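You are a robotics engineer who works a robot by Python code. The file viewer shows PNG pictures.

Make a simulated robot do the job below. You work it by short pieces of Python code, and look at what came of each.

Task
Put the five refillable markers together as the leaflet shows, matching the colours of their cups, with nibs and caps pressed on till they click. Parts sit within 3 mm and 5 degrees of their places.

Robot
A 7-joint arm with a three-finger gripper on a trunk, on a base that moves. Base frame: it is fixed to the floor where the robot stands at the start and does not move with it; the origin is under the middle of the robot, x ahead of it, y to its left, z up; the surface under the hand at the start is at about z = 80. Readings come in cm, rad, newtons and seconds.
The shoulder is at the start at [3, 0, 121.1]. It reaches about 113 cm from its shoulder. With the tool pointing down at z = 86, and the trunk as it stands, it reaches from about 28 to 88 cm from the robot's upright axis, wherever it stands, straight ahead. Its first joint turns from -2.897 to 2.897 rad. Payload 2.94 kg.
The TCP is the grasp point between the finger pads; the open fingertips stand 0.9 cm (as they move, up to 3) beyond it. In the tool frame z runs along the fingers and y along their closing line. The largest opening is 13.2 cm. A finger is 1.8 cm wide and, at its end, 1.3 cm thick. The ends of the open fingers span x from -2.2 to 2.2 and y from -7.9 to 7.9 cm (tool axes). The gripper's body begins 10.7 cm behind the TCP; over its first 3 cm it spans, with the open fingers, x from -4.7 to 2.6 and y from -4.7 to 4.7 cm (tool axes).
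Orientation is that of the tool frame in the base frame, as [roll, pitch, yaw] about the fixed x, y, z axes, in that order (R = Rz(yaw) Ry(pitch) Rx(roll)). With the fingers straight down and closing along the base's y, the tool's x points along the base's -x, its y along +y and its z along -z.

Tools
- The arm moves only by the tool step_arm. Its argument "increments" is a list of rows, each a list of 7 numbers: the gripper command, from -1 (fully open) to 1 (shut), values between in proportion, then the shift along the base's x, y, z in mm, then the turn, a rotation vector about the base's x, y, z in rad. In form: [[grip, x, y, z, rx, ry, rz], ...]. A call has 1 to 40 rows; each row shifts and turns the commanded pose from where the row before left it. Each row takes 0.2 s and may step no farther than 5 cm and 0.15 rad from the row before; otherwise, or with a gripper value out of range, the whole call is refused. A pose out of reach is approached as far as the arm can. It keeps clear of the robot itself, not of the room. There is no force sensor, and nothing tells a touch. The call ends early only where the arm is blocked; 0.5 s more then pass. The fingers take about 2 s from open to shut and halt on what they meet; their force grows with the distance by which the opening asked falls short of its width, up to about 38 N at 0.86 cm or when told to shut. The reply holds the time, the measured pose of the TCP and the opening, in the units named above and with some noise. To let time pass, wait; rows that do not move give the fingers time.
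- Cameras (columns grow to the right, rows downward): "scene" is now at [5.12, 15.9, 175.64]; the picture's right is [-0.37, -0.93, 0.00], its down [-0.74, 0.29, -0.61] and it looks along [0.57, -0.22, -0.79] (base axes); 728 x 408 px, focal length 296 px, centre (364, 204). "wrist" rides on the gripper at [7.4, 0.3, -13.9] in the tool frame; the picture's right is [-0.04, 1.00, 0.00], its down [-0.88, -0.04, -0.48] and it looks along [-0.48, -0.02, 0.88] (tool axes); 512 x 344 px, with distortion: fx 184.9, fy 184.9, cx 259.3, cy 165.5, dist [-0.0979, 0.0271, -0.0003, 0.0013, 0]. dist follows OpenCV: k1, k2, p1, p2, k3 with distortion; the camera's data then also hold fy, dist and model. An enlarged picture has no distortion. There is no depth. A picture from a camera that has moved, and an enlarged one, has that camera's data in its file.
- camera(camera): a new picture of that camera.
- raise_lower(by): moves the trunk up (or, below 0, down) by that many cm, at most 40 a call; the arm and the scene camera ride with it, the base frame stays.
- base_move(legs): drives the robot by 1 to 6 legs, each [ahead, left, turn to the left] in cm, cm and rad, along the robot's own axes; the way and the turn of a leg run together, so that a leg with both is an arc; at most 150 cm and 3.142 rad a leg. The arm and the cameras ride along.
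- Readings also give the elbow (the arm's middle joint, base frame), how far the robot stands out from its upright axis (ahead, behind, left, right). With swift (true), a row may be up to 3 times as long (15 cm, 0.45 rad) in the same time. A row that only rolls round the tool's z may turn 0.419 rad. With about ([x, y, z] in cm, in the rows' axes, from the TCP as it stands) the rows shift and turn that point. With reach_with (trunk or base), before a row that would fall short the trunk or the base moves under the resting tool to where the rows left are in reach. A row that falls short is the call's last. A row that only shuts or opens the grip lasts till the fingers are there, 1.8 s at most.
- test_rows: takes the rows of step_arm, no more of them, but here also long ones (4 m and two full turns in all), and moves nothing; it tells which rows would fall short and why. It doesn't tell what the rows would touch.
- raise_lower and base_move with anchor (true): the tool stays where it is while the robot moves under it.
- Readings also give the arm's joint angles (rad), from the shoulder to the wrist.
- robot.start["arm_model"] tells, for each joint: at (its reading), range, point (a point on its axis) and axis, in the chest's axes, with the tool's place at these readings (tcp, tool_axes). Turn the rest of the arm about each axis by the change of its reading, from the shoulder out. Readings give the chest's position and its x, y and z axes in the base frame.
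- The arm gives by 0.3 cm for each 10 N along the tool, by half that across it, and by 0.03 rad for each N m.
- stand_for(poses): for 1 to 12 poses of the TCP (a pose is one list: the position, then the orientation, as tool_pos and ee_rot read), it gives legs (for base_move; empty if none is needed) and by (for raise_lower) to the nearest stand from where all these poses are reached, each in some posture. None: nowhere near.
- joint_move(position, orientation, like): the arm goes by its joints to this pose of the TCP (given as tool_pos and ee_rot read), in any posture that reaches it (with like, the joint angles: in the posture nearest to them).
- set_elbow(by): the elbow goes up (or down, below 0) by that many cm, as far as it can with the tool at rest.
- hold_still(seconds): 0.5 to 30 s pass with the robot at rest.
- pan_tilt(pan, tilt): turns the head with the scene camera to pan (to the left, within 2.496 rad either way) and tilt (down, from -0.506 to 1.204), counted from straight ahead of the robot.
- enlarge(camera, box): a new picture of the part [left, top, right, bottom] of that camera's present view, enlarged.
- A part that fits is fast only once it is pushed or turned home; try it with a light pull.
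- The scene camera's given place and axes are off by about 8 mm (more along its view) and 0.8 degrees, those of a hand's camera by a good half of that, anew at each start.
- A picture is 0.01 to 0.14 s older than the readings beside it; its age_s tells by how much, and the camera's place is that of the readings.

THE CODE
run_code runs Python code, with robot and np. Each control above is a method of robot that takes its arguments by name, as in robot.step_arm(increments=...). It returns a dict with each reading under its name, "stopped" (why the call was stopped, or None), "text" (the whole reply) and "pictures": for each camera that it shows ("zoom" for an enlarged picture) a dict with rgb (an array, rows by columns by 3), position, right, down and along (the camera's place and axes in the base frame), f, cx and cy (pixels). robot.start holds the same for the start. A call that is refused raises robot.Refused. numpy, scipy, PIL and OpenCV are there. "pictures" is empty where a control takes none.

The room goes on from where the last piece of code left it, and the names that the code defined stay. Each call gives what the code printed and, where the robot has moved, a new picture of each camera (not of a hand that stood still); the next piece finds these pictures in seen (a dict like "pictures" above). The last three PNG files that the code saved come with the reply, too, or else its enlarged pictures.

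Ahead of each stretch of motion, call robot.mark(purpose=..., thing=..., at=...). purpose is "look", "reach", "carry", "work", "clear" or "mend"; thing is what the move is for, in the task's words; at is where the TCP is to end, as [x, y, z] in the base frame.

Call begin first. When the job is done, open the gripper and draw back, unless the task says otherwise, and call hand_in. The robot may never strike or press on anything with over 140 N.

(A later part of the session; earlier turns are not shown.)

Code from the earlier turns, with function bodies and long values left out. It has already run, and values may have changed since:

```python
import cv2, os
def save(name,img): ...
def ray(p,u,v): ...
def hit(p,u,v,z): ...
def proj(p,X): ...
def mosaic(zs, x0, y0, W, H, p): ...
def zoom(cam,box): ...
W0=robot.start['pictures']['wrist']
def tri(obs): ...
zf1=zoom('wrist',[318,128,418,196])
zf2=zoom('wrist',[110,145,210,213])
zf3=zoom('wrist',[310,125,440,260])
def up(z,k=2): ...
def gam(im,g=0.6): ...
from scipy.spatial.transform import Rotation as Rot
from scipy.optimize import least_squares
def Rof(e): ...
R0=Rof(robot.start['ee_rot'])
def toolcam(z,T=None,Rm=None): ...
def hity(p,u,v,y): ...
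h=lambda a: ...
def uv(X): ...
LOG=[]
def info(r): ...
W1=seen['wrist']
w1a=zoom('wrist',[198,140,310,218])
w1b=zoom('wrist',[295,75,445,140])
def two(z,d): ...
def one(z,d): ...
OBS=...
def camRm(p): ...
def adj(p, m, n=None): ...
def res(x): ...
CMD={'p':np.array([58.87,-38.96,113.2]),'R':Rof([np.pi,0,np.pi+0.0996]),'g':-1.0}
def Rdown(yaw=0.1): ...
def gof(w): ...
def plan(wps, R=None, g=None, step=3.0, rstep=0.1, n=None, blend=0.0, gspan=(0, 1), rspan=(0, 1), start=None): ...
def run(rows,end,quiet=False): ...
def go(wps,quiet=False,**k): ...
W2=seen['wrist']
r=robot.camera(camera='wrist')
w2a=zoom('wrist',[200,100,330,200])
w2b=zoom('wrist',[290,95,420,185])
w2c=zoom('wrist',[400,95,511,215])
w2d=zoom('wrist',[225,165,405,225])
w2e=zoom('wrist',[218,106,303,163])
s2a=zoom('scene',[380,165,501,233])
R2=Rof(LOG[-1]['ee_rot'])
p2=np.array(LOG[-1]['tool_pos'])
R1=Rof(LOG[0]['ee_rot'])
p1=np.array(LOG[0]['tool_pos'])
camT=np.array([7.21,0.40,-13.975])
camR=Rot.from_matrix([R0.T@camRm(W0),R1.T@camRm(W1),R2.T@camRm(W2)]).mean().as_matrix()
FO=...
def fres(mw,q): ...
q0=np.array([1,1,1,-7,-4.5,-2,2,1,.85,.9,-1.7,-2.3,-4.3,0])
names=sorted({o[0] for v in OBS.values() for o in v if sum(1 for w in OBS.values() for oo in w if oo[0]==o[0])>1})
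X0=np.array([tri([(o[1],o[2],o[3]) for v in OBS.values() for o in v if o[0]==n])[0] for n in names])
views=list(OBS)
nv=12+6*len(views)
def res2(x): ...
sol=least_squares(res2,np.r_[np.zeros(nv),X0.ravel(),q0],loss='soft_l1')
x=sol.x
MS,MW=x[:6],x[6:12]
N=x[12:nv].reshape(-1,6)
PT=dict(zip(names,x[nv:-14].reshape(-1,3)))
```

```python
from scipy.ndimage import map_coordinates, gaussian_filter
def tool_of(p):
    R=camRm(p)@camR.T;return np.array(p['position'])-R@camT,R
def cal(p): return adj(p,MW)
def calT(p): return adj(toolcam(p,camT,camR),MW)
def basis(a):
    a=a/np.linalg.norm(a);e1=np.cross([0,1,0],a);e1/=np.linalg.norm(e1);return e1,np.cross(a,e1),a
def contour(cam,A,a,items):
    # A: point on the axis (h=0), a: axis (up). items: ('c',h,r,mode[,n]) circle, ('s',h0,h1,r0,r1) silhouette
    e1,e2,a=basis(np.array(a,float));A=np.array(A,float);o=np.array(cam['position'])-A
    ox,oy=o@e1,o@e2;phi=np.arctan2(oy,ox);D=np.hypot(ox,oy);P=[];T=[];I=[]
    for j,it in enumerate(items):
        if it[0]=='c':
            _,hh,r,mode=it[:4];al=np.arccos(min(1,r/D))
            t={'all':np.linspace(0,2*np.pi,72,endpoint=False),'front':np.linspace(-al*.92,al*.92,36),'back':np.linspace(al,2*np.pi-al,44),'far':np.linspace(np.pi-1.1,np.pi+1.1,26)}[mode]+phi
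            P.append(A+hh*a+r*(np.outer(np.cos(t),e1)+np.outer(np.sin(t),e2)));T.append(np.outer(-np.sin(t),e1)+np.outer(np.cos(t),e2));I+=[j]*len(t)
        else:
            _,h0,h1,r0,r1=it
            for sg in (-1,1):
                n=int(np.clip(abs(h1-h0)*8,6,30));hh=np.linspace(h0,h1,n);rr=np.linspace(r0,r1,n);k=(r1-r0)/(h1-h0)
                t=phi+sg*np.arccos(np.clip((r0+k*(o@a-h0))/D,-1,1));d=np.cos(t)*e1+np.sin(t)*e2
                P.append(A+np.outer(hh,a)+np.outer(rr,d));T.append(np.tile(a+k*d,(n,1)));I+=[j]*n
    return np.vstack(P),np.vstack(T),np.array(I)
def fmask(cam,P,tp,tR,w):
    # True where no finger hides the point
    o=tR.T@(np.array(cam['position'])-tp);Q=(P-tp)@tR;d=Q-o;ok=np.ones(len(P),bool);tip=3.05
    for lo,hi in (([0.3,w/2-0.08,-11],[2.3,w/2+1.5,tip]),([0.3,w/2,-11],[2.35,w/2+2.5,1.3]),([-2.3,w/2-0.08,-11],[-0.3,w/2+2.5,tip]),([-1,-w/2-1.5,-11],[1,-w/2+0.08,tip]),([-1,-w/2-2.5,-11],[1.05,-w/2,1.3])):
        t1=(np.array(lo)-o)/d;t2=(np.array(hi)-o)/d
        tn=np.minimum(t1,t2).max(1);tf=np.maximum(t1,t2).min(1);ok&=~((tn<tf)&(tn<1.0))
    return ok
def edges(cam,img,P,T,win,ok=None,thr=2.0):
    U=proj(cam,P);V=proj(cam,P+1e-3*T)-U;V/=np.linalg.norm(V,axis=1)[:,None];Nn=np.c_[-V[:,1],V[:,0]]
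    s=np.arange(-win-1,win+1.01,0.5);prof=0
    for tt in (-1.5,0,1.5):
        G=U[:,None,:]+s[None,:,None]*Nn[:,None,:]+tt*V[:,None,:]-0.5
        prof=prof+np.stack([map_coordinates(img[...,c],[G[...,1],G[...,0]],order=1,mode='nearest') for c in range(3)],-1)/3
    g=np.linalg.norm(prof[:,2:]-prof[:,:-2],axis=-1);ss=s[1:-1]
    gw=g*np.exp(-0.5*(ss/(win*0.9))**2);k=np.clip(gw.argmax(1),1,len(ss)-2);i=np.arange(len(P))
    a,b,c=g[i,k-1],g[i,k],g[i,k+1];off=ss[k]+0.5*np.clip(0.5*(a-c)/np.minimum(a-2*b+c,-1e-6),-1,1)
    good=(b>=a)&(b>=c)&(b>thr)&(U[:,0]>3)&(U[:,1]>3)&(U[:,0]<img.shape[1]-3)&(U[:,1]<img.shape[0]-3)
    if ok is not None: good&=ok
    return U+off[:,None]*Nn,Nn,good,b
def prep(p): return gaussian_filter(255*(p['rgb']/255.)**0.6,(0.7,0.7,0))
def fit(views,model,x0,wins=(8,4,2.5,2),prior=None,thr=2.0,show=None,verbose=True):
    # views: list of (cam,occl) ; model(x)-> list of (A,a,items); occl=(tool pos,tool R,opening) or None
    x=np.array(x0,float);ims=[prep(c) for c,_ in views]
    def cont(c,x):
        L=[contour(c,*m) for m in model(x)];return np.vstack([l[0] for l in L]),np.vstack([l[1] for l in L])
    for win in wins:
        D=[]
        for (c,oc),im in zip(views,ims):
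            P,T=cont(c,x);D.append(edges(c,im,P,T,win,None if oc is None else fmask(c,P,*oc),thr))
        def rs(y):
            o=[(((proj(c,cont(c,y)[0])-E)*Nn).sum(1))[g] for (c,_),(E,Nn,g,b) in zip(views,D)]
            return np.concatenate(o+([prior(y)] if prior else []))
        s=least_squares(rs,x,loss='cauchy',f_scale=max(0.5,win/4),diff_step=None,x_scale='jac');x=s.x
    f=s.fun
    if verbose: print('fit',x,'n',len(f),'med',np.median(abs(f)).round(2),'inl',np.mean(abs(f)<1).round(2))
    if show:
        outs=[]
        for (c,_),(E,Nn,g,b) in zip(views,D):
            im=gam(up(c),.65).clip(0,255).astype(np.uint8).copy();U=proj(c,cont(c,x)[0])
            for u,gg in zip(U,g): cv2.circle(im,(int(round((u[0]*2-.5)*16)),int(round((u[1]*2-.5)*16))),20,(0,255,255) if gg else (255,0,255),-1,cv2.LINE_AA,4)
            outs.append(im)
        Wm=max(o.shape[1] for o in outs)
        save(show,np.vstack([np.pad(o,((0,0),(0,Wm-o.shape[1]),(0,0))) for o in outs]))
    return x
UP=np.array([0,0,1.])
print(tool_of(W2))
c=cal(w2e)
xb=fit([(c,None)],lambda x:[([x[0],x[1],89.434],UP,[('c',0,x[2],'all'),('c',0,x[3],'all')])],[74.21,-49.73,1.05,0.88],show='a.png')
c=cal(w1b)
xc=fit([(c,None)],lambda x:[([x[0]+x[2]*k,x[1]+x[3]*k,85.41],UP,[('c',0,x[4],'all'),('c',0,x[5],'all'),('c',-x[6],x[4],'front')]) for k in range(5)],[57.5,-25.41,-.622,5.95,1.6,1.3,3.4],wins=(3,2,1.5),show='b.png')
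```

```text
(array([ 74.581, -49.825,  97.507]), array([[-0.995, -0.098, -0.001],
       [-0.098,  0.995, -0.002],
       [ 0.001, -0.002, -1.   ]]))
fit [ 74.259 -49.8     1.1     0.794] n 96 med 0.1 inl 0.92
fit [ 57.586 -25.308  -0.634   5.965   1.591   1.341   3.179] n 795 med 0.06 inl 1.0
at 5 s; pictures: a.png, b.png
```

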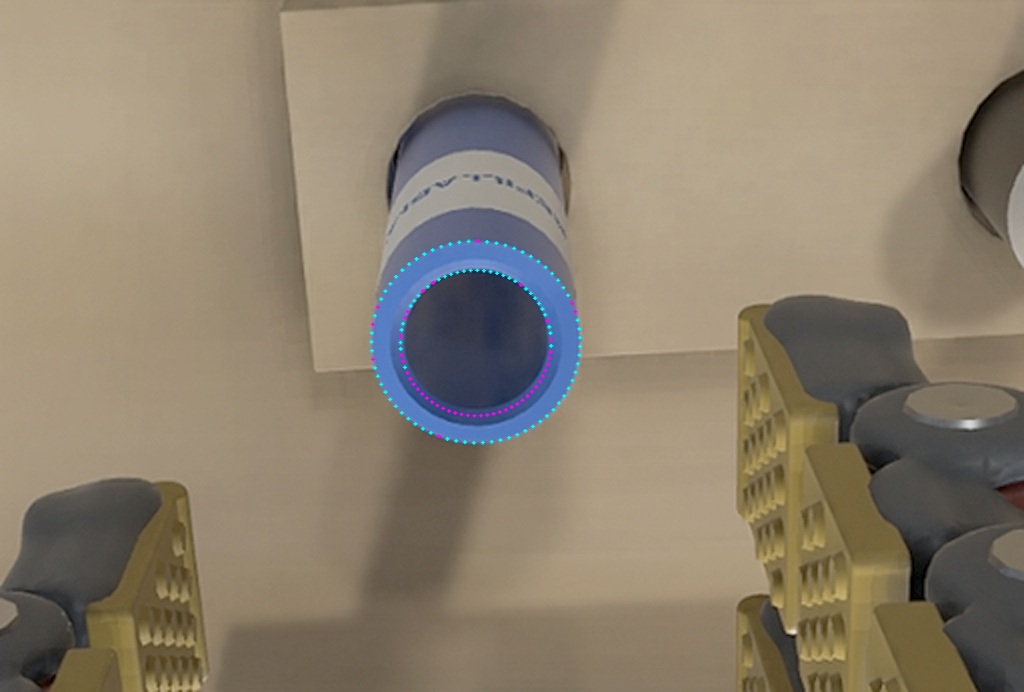

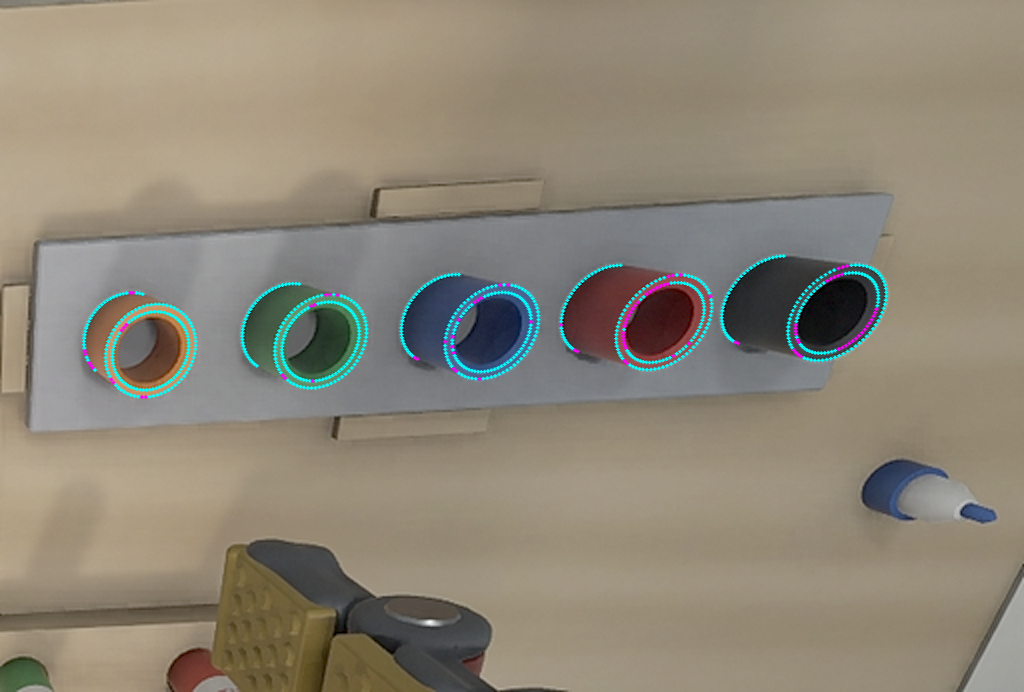

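```python
def pixbox(p,X,hw,hh=None):
    u,v=proj(p,X)[0];hh=hh or hw*0.67
    H_,W_=p['rgb'].shape[:2]
    return [int(max(0,u-hw)),int(max(0,v-hh)),int(min(W_,u+hw)),int(min(H_,v+hh))]
def wpic(): return robot.camera(camera='wrist')['pictures']['wrist']
def wz(W,X,hw=42,hh=None): return zoom('wrist',pixbox(cal(W),X,hw,hh))
tp,tR=tool_of(W2)
d=np.array([xb[0],xb[1],90.2])-tp
r=go([CMD['p']+[d[0],d[1],-3],CMD['p']+d],blend=2,step=2.2)
W3=wpic();tp,tR=tool_of(W3);print(tp,Rot.from_matrix(tR@CMD['R'].T).as_rotvec())
w3a=wz(W3,[xb[0],xb[1],88],50);w3b=zoom('wrist',[300,90,440,200]);w3c=zoom('wrist',[400,90,511,240])
xb3=fit([(cal(w3a),(tp,tR,r['opening']))],lambda x:[(x,UP,[('c',0,1.1,'all')])],[xb[0],xb[1],89.43],show='a.png')
print('in tool',tR.T@(xb3-tp))
```

```text
t 6.6 cmd [ 74.078 -49.575  90.193] err [ 0.052 -0.065 -0.023] rot [ 0.001  0.001 -0.001] open 4.62 stopped None
[ 74.137 -49.759  90.216] [-0.001  0.003  0.001]
fit [ 74.251 -49.778  89.47 ] n 67 med 0.06 inl 1.0
in tool [-0.113 -0.03   0.745]
at 7 s; pictures: scene, wrist, a.png
```

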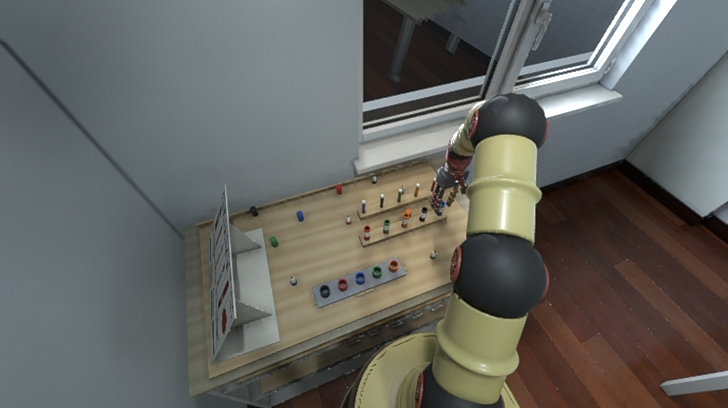

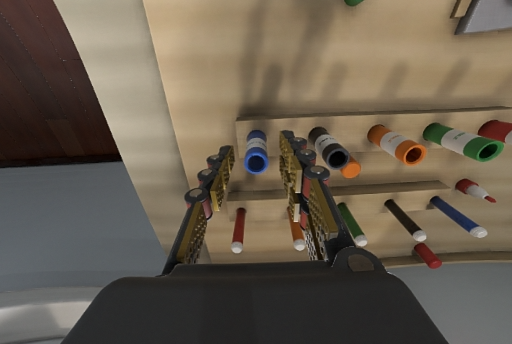

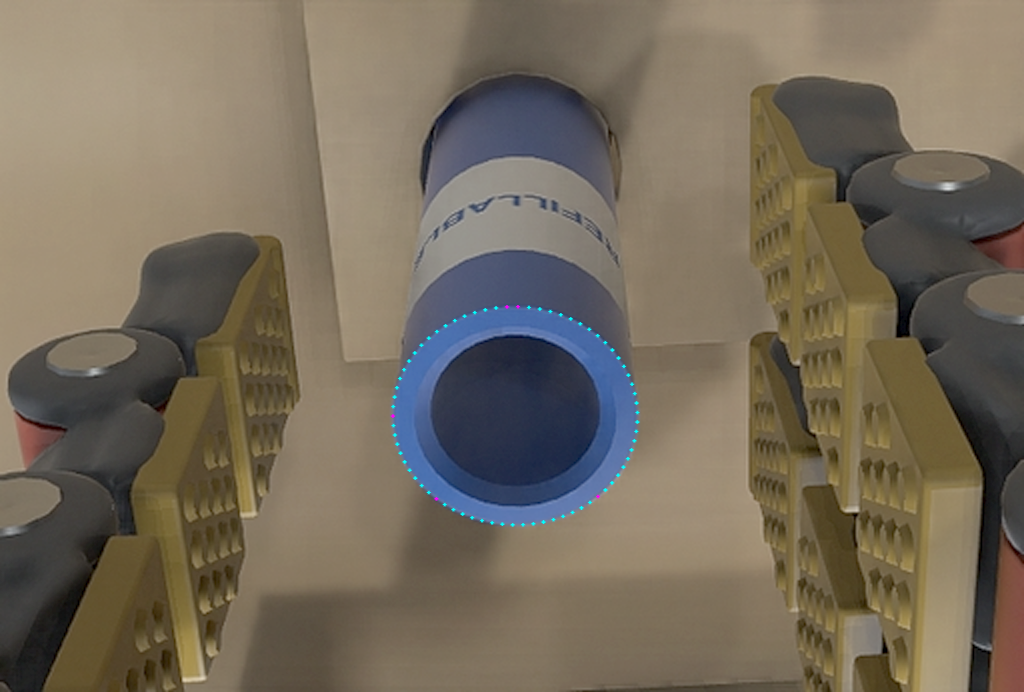

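```python
def grip(w,dp=(0,0,0),extra=0):
    g=gof(w);dp=np.array(dp,float)
    rows=([[g]+list(map(float,dp*10))+[0,0,0]] if np.any(dp) else [])+[[g,0,0,0,0,0,0]]*(1+extra)
    return run(rows,{'p':CMD['p']+dp,'g':g})
DOWN=np.array([0,0,-1.])
def BAR(x,hl=(1.45,3.9),bottom=None):
    it=[('c',0,1.1,'all'),('c',-hl[0],1.1,'front'),('c',-hl[1],1.1,'front'),('s',-0.3,-5.5,1.1,1.1)]
    return it
xq=fit([(calT(w3a),(np.zeros(3),np.eye(3),4.62))],lambda x:[(x[:3],[x[3],x[4],-1],BAR(x,x[5:7]))],[-.113,-.03,.745,0,0,1.45,3.9],wins=(10,6,3,2))
r=grip(1.5,dp=(0.1,0,0))
W4=wpic();tp,tR=tool_of(W4);print(tp)
w4a=wz(W4,[xb[0],xb[1],88],50)
xh=fit([(calT(w4a),(np.zeros(3),np.eye(3),r['opening']))],lambda x:[(x[:3],[x[3],x[4],-1],BAR(x,xq[5:7]))],[0,0,.745,0,0],show='a.png')
```

```text
fit [-0.098 -0.028  0.714 -0.003 -0.     1.315  3.913] n 176 med 0.08 inl 0.98
t 7.5 cmd [ 74.178 -49.575  90.193] err [ 0.162 -0.045 -0.173] rot [ 0.001  0.003 -0.001] open 2.15 stopped None
[ 74.459 -49.764  90.201]
fit [ 0.035  0.059  0.715 -0.003  0.008] n 121 med 0.07 inl 0.98
at 8 s; pictures: scene, wrist, a.png
```

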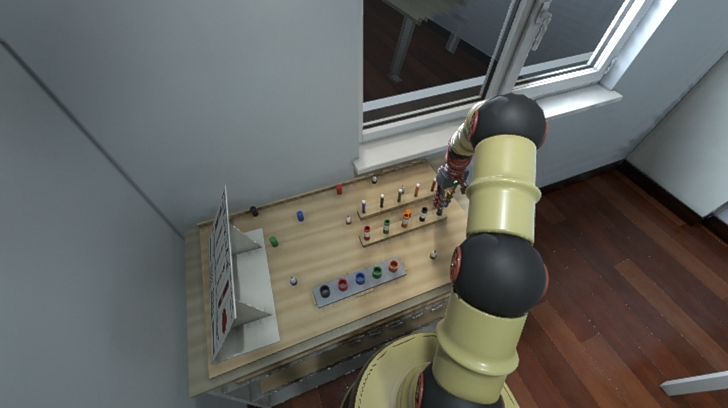

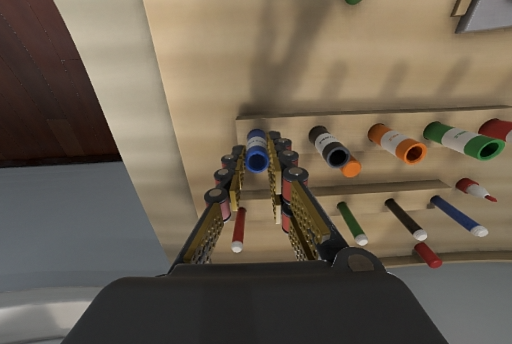

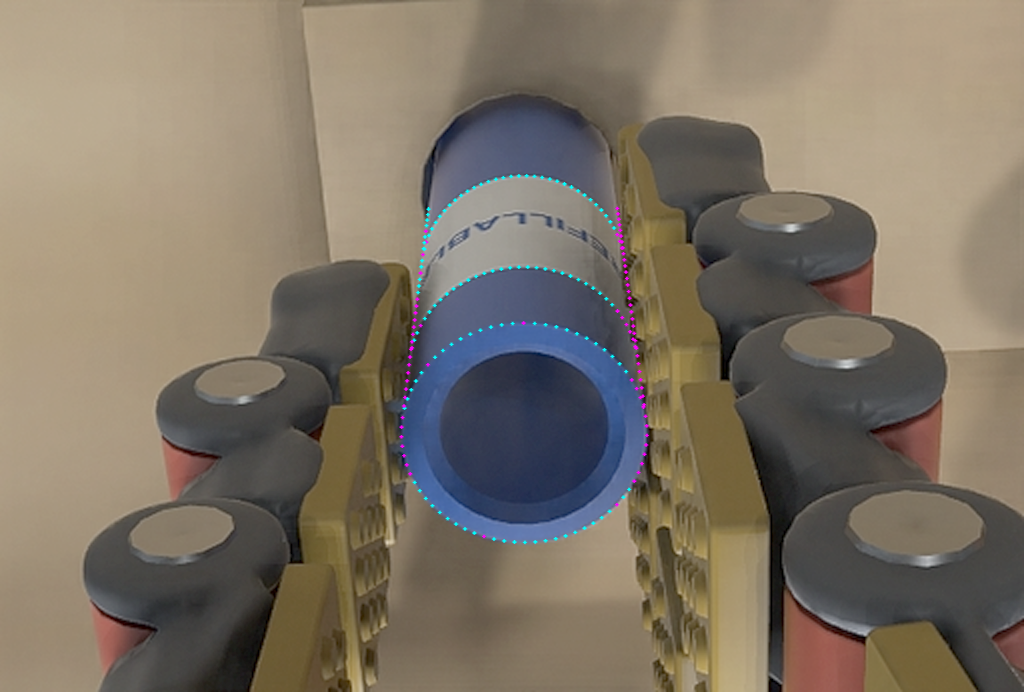

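```python
COL=['orange','green','blue','red','black']
CUP={c:PT['cup_'+c].copy() for c in COL}
robot.mark(purpose='carry',thing='blue barrel',at=[56.25,-13.5,91.2])
p=CMD['p'].copy();c=CUP['blue']
r=go([p+[0,0,6],[67,-43,97.6],[c[0]+.8,c[1]-2.5,97.6],[c[0],c[1]+0.1,95.8]],blend=3,step=3.5)
W5=wpic();tp,tR=tool_of(W5);print(tp)
w5a=wz(W5,c+[0,0,3],60);w5b=wz(W5,c,125,70)
save('a.png',gam(up(w5a),.7));save('b.png',gam(up(w5b),.7))
```

```text
t 12.1 cmd [ 56.252 -13.438  95.8  ] err [ 0.158 -0.202 -0.02 ] rot [ 0.001  0.006 -0.002] open 2.1 stopped None
[ 56.518 -13.544  95.906]
at 12 s; pictures: scene, wrist, a.png, b.png
```

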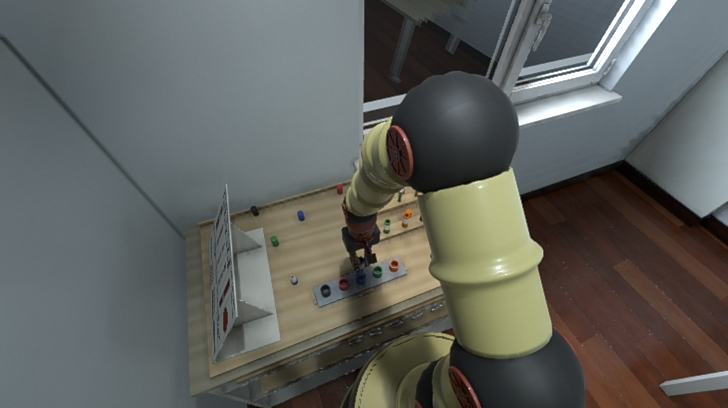

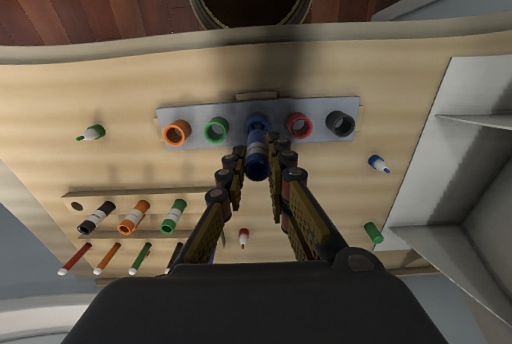

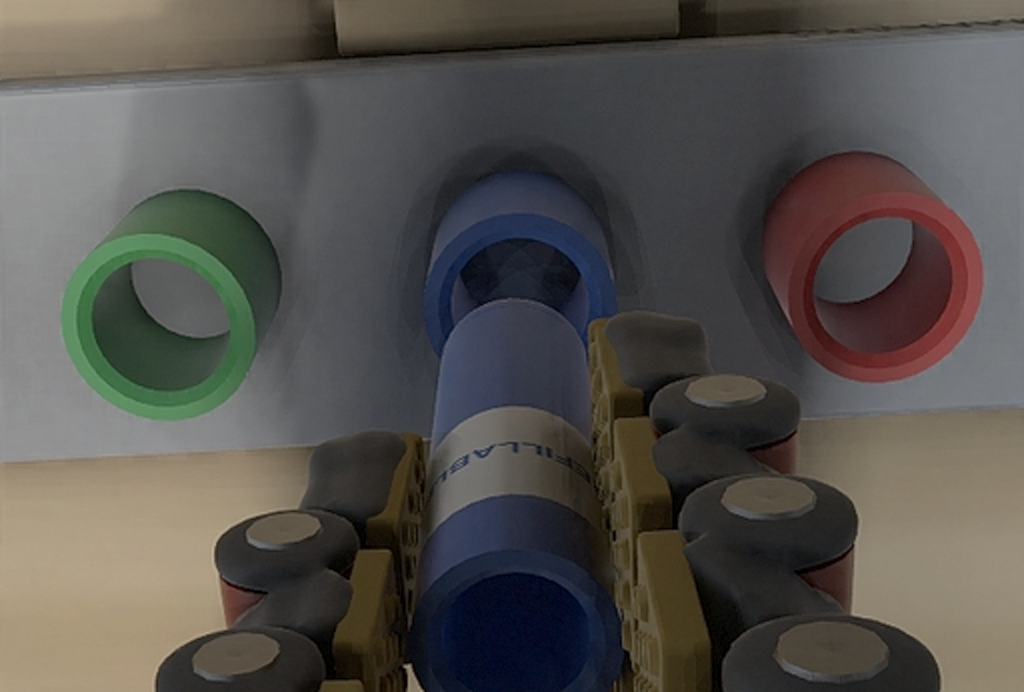

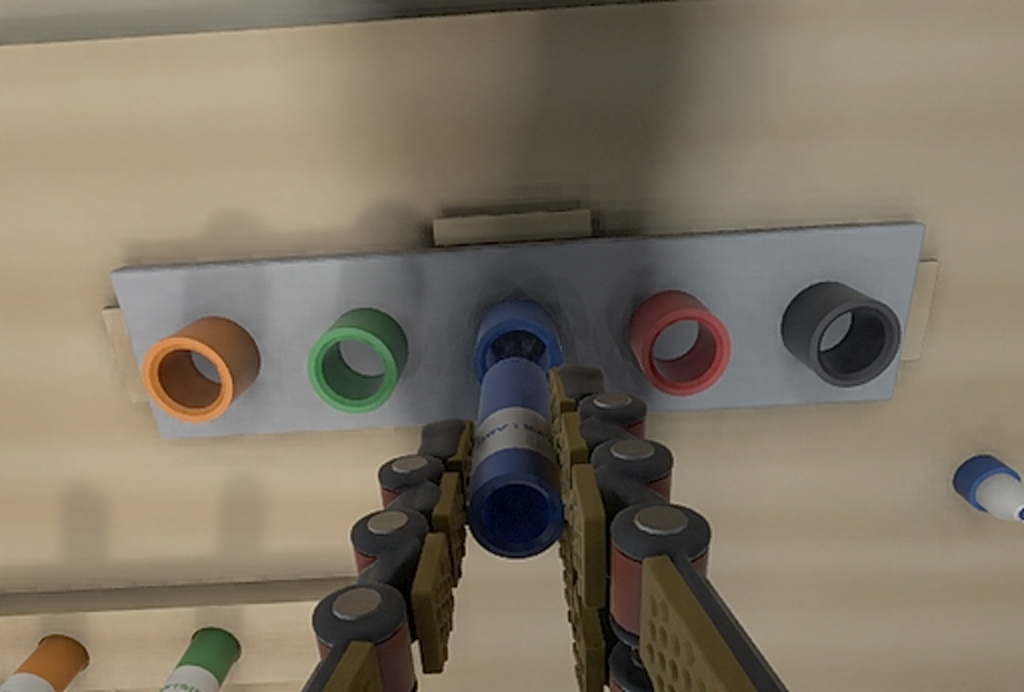

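```python
_fm=fmask
def fmask(cam,P,tp,tR,w,held=None):
    ok=_fm(cam,P,tp,tR,w)
    if held is not None:
        r,z0,z1=held
        o=tR.T@(np.array(cam['position'])-tp);Q=(P-tp)@tR;d=Q-o
        t0=(z0-o[2])/d[:,2];t1=np.minimum((z1-o[2])/d[:,2],1.0)
        tc=np.clip(-(d[:,:2]@o[:2])/(d[:,:2]**2).sum(1),t0,t1)
        ok&=~((np.linalg.norm(o[:2]+tc[:,None]*d[:,:2],axis=1)<r)&(t0<1))
    return ok
def STAND(x,ro=1.595,rc=1.345,hc=3.2,pitch=6.0):
    Rm=Rot.from_rotvec([x[3],x[4],0]).as_matrix()@Rot.from_rotvec([0,0,x[5]]).as_matrix()
    return [(x[:3]+Rm@np.array([0,pitch*(k-2),0]),Rm[:,2],[('c',0,ro,'all'),('c',0,rc,'all'),('c',-hc,ro,'front')]) for k in range(5)]
oc=(tp,tR,2.1,(1.25,0.7,9.2))
xs=fit([(cal(w5a),oc),(cal(w5b),oc)],lambda x:STAND(x),[56.3,-13.5,85.41,0,0,0.105],wins=(5,3,2,1.5),show='a.png')
xs2=fit([(cal(w5a),oc),(cal(w5b),oc)],lambda x:STAND(x,*x[6:9]),list(xs)+[1.595,1.345,3.2],wins=(2,1.5))
w5c=wz(W5,tp+[0,0,-3.5],45,40)
xh=fit([(calT(w5c),(np.zeros(3),np.eye(3),2.1))],lambda x:[(x[:3],[x[3],x[4],-1],[('c',0,1.1,'all'),('c',-1.315,1.1,'front'),('c',-3.913,1.1,'front'),('s',-0.3,-7.5,1.1,1.1),('c',-x[5],1.1,'front')])],[.035,.059,.715,0,0,8.0],show='b.png')
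```

```text
fit [ 56.444 -13.453  85.432  -0.001   0.002   0.107] n 1005 med 0.08 inl 0.99
fit [ 56.443 -13.453  85.433  -0.001   0.003   0.107   1.594   1.345   3.183] n 1018 med 0.08 inl 0.99
fit [-0.289  0.053  1.216 -0.07   0.001  6.97 ] n 84 med 0.2 inl 0.85
at 12 s; pictures: a.png, b.png
```

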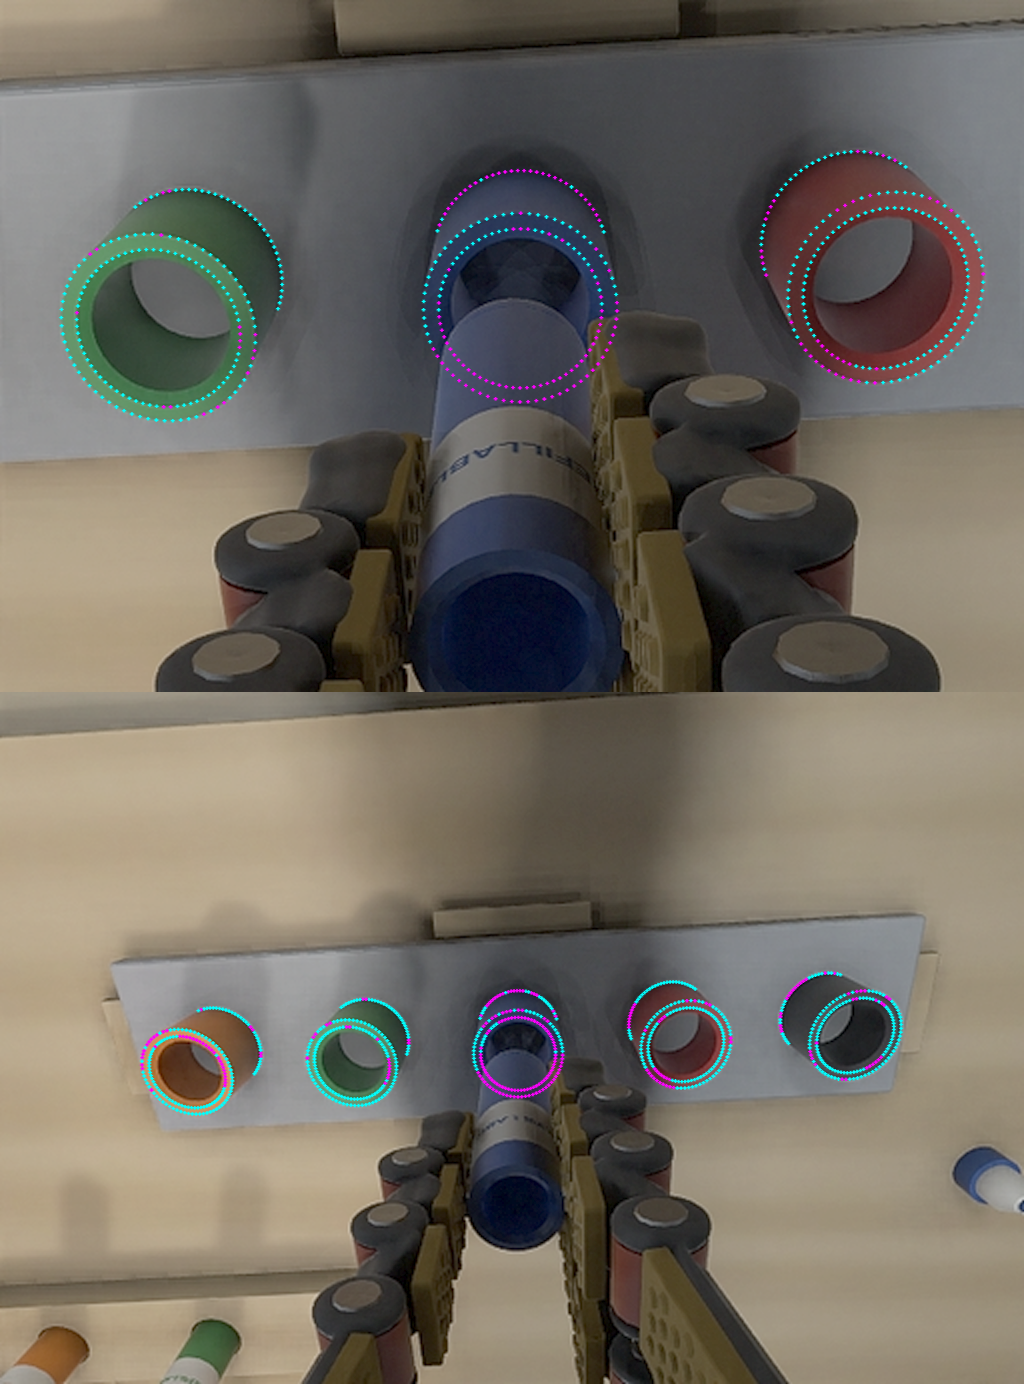

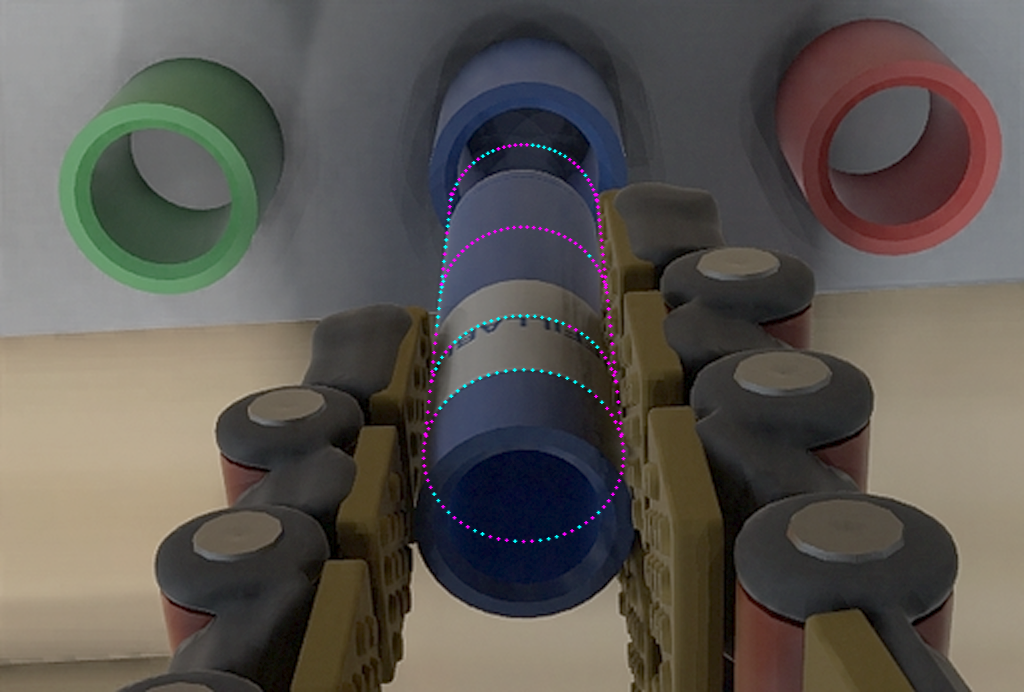

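```python
cT=calT(w5c);g=hit(cT,527/2,521/2,0.715);print(g)
HB=lambda x:[(x[:3],[x[3],x[4],-1],[('c',0,1.1,'all'),('c',-1.315,1.1,'front'),('c',-3.913,1.1,'front'),('s',-0.3,-7.5,1.1,1.1),('c',-x[5],1.1,'front')])]
xh=fit([(cT,(np.zeros(3),np.eye(3),2.1))],HB,[g[0],g[1],.715,0,0,8.0],show='b.png',thr=1.0)
save('a.png',gam(up(w5c),.5))
```

```text
[-0.799  0.066  0.715]
fit [-0.117  0.079 -0.59  -0.008  0.007  6.957] n 106 med 0.1 inl 0.91
at 12 s; pictures: b.png, a.png
```

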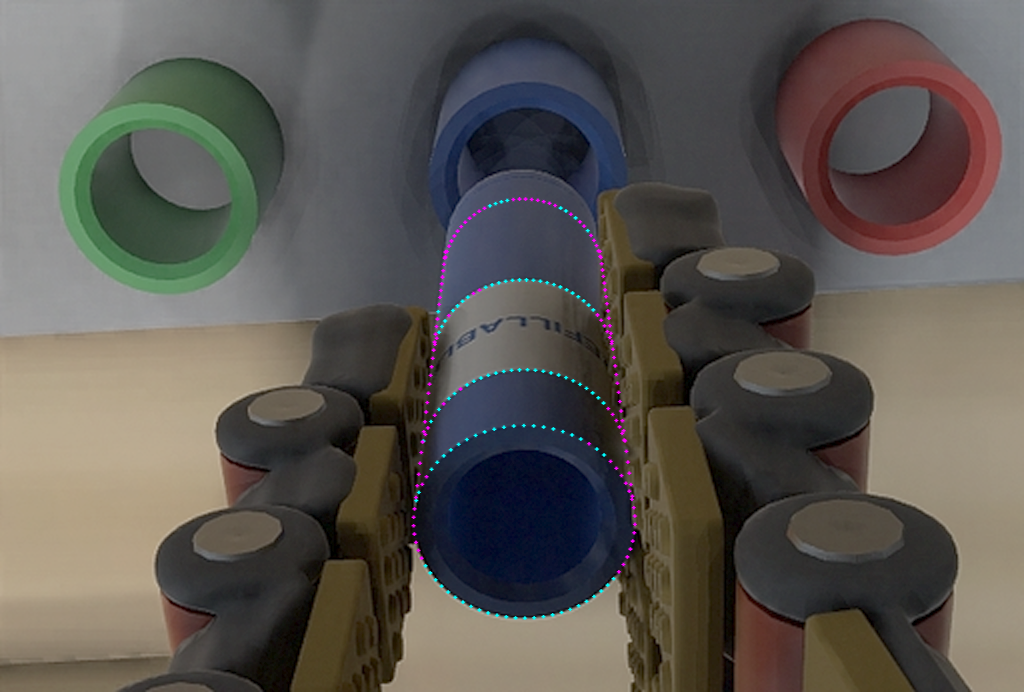

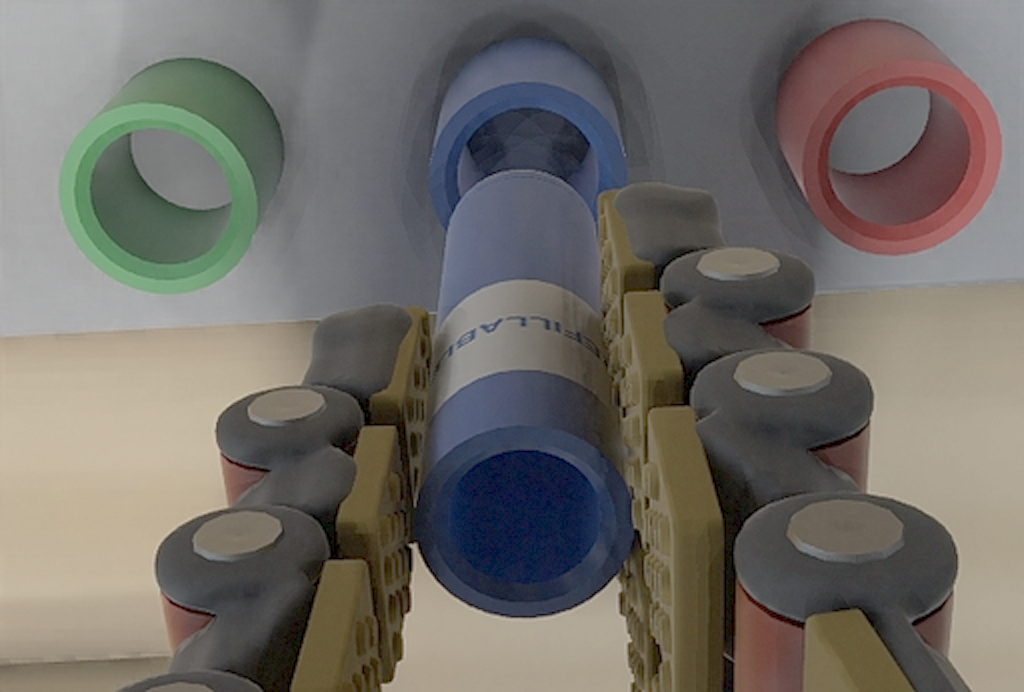

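```python
def hitx(p,u,v,x):
    d=ray(p,u,v);o=np.array(p['position']);return o+d*(x-o[0])/d[0]
for nm,z,F_,T_ in [('grasp',w4a,[(785,209),(837,340),(915,526)],[(239,380),(181,531)]),('now',w5c,[(738,262),(783,372),(845,530)],[(286,405),(236,533)])]:
    print(nm,z['f'],[hitx(calT(z),u/2,v/2,2.231) for u,v in F_],[hitx(calT(z),u/2,v/2,0.931) for u,v in T_])
s5=zoom('scene',[300,225,421,293]);save('a.png',gam(up(s5),.7))
```

```text
grasp 934.0 [array([2.231, 2.313, 0.267]), array([ 2.231,  2.359, -2.4  ]), array([ 2.231,  2.427, -5.027])] [array([ 0.931, -2.329,  0.231]), array([ 0.931, -2.385, -2.376])]
now 787.8 [array([2.231, 2.269, 0.246]), array([ 2.231,  2.332, -2.406]), array([ 2.231,  2.378, -5.044])] [array([ 0.931, -2.286,  0.233]), array([ 0.931, -2.356, -2.385])]
at 12 s; pictures: a.png
```

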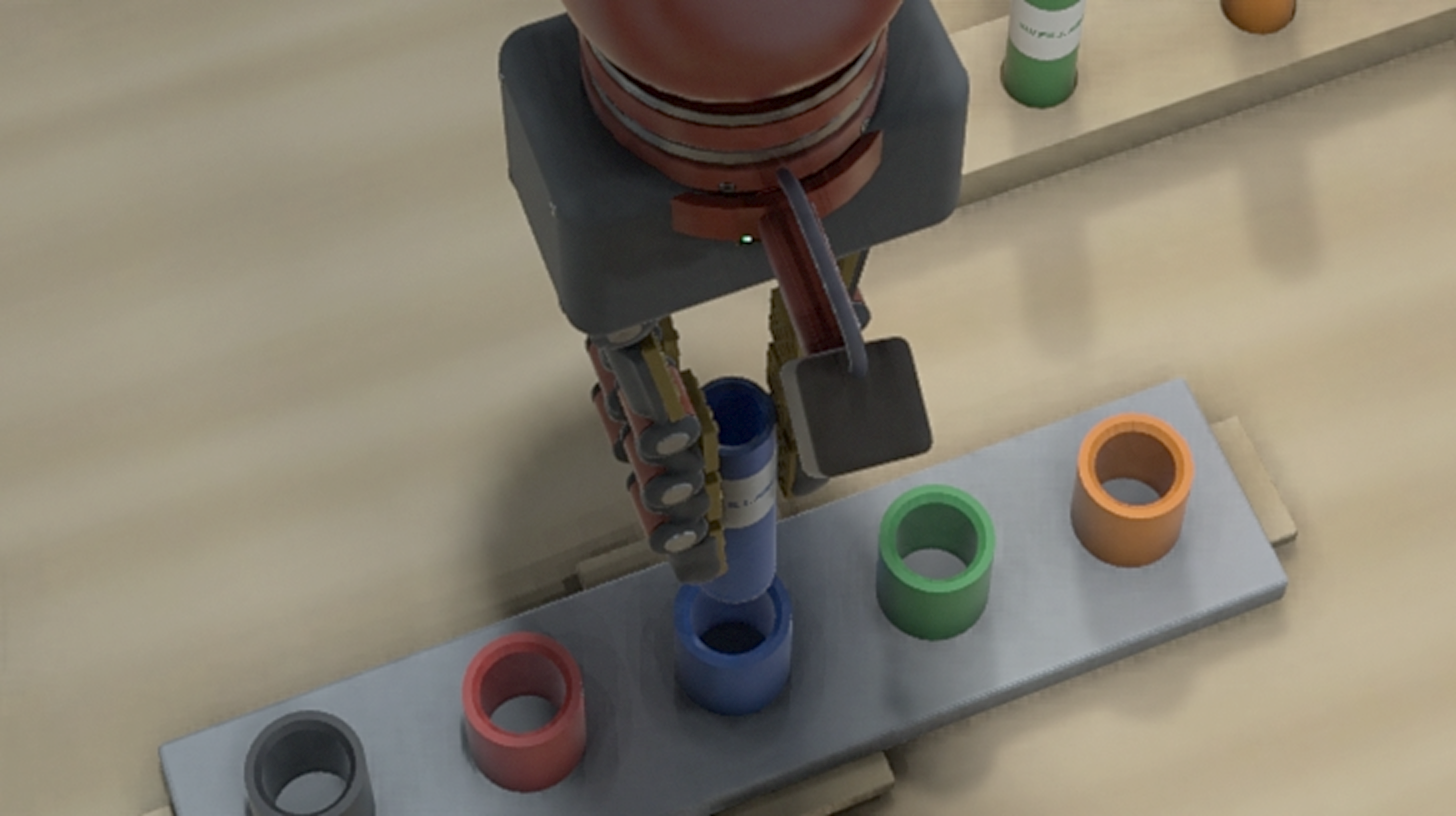

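```python
print(LOG[-1]['text'])
xi=fit([(calT(w3a),(np.zeros(3),np.eye(3),4.62))],lambda x:[(xq[:3],[xq[3],xq[4],-1],[('c',-x[0],x[1],'all'),('c',0,x[2],'all')])],[.15,.77,.92],wins=(3,2,1.5),thr=1)
w5d=wz(W5,tp+[0,0,-2.5],40,28)
HB=lambda x:[(x[:3],[x[3],x[4],-1],[('c',0,1.1,'all'),('c',-xi[0],xi[1],'all'),('c',-1.315,1.1,'front'),('c',-3.913,1.1,'front'),('s',-0.3,-7.5,1.1,1.1),('c',-x[5],1.1,'front')])]
xh=fit([(cT,(np.zeros(3),np.eye(3),2.3)),(calT(w5d),(np.zeros(3),np.eye(3),2.3))],HB,[-.1,.07,-.55,0,0,8.2],show='b.png',thr=0.7,wins=(5,3,2,1.5))
```

```text
time: 12.1
tool_pos: [56.41, -13.64, 95.78]
ee_rot: [3.14, -0.006, -3.044]
opening: 2.1
joint angles: [-0.021, 0.045, 0.632, 2.019, 0.003, 0.447, 0.019]
elbow: [35.1, -16.06, 158.61]
joints allow a turn about the tool's z of: [2.967, -2.967]
trunk travel left (down, up): [-27.5, 26.5]
robot x, y, heading: [13.54, -18.84, 0.099]
stands out: [48.4, 29.6, 27.6, 27.1]
chest position: [14.09, -18.61, 121.01]
chest axes: [[0.9951, 0.0991, -0.0035], [-0.0991, 0.9951, -0.0009], [0.0034, 0.0012, 1.0]]
head pan, tilt: [-0.375, 0.909]
fit [0.137 0.766 0.908] n 136 med 0.06 inl 1.0
fit [-0.104  0.078 -0.61  -0.007  0.008  8.316] n 429 med 0.1 inl 0.98
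at 12 s; pictures: b.png
```

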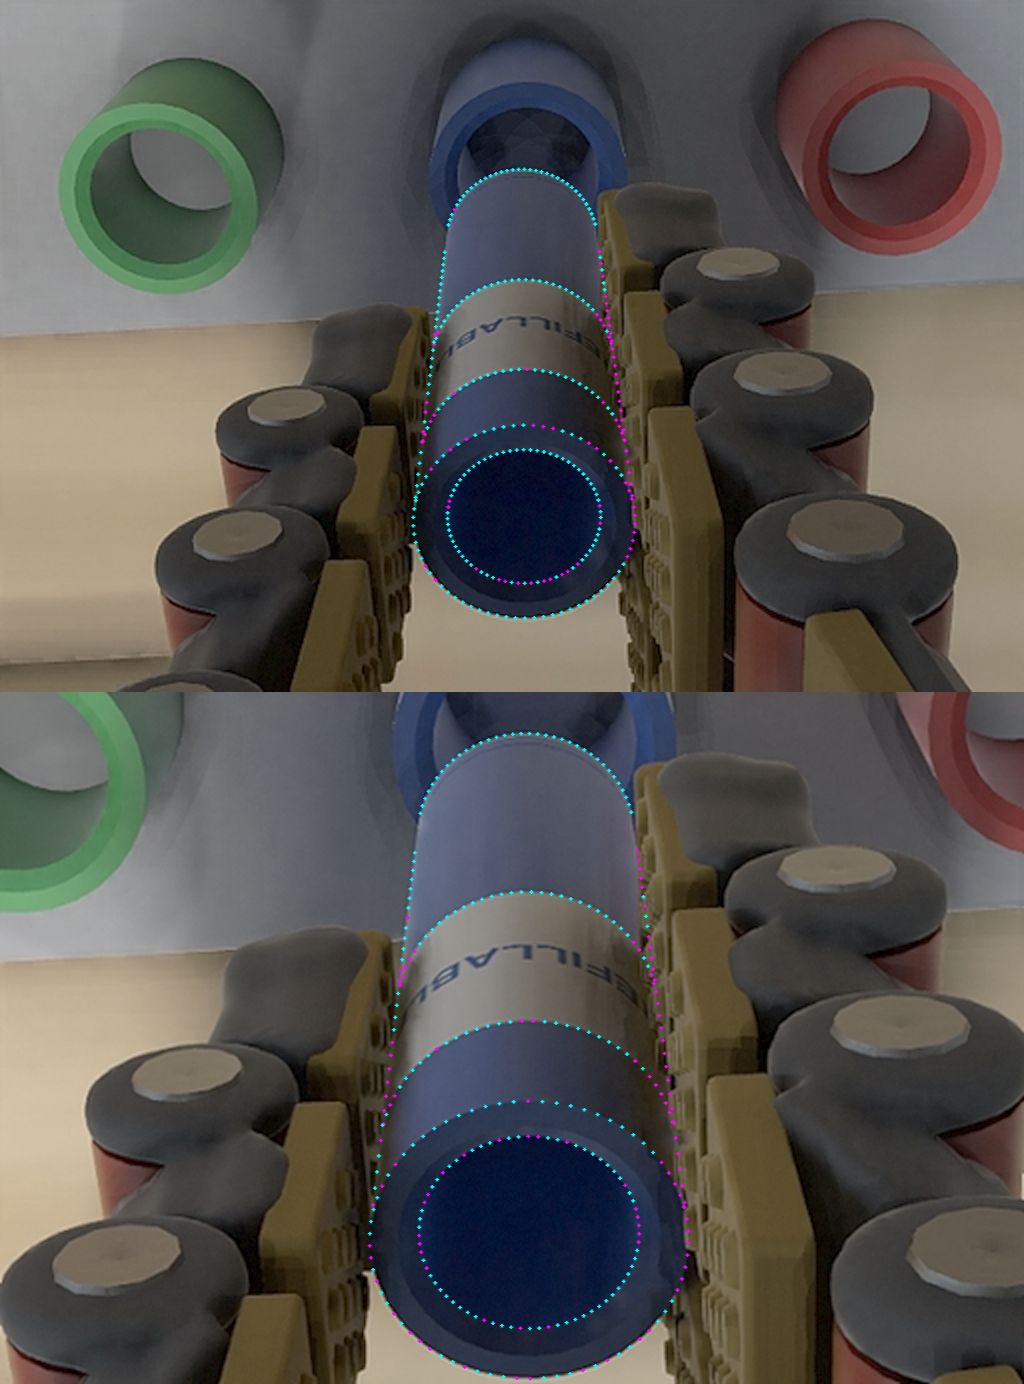

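```python
def held_world(W,xh,Lh):
    tp,tR=tool_of(W);a=np.array([xh[3],xh[4],-1.]);a/=np.linalg.norm(a)
    return tp+tR@(np.array(xh[:3])-Lh*a),tR@a
bot,ax=held_world(W5,xh,8.35);print(bot,ax)
d=np.array([xs[0],xs[1],xs[2]+0.35])-bot;print(d)
r=go([CMD['p']+d],n=3)
def look_stand(c,w,held,z0=None,show='a.png'):
    W=wpic();tp,tR=tool_of(W);k=COL.index(c)
    a=wz(W,CUP[c],62);b=wz(W,CUP['blue'],150,80);oc=(tp,tR,w,held)
    x=fit([(cal(a),oc),(cal(b),oc)],lambda x:STAND(x,hc=3.19),XS,wins=(6,3,2,1.5),show=show,prior=lambda x:x[3:5]/0.01)
    return W,x,STAND(x)[k][0],STAND(x)[k][1]
def look_barrel(W,x0,show='b.png',w=2.3):
    tp,tR=tool_of(W);z=wz(W,tp+tR@[0,0,2.5],42,32)
    HB=lambda x:[(x[:3],[x[3],x[4],-1],[('c',0,1.1,'all'),('c',-.137,.766,'all'),('c',-1.315,1.1,'front'),('c',-3.913,1.1,'front'),('s',-0.3,-5.5,1.1,1.1)])]
    best=None
    return fit([(calT(z),(np.zeros(3),np.eye(3),w))],HB,x0[:5],show=show,thr=0.7,wins=(8,5,3,2,1.5))
XS=xs.copy()
W6,xs,cp,ca=look_stand('blue',2.1,(1.25,-0.6,8))
xh=look_barrel(W6,xh)
bot,ax=held_world(W6,xh,8.35);print('bottom-cup',bot-cp,'tilt',ax-ca)
```

```text
[ 56.535 -13.533  88.166] [0.01  0.009 1.   ]
[-0.091  0.079 -2.384]
t 13.2 cmd [ 56.161 -13.358  93.416] err [ 0.109 -0.052 -0.116] rot [ 0.001  0.005 -0.002] open 2.1 stopped None
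fit [ 56.327 -13.565  85.396  -0.002   0.005   0.107] n 950 med 0.09 inl 0.99
fit [-0.099  0.079 -0.622 -0.006  0.009] n 181 med 0.1 inl 0.98
bottom-cup [-0.03   0.006  0.384] tilt [ 0.006  0.009 -0.   ]
at 13 s; pictures: scene, wrist, a.png, b.png
```

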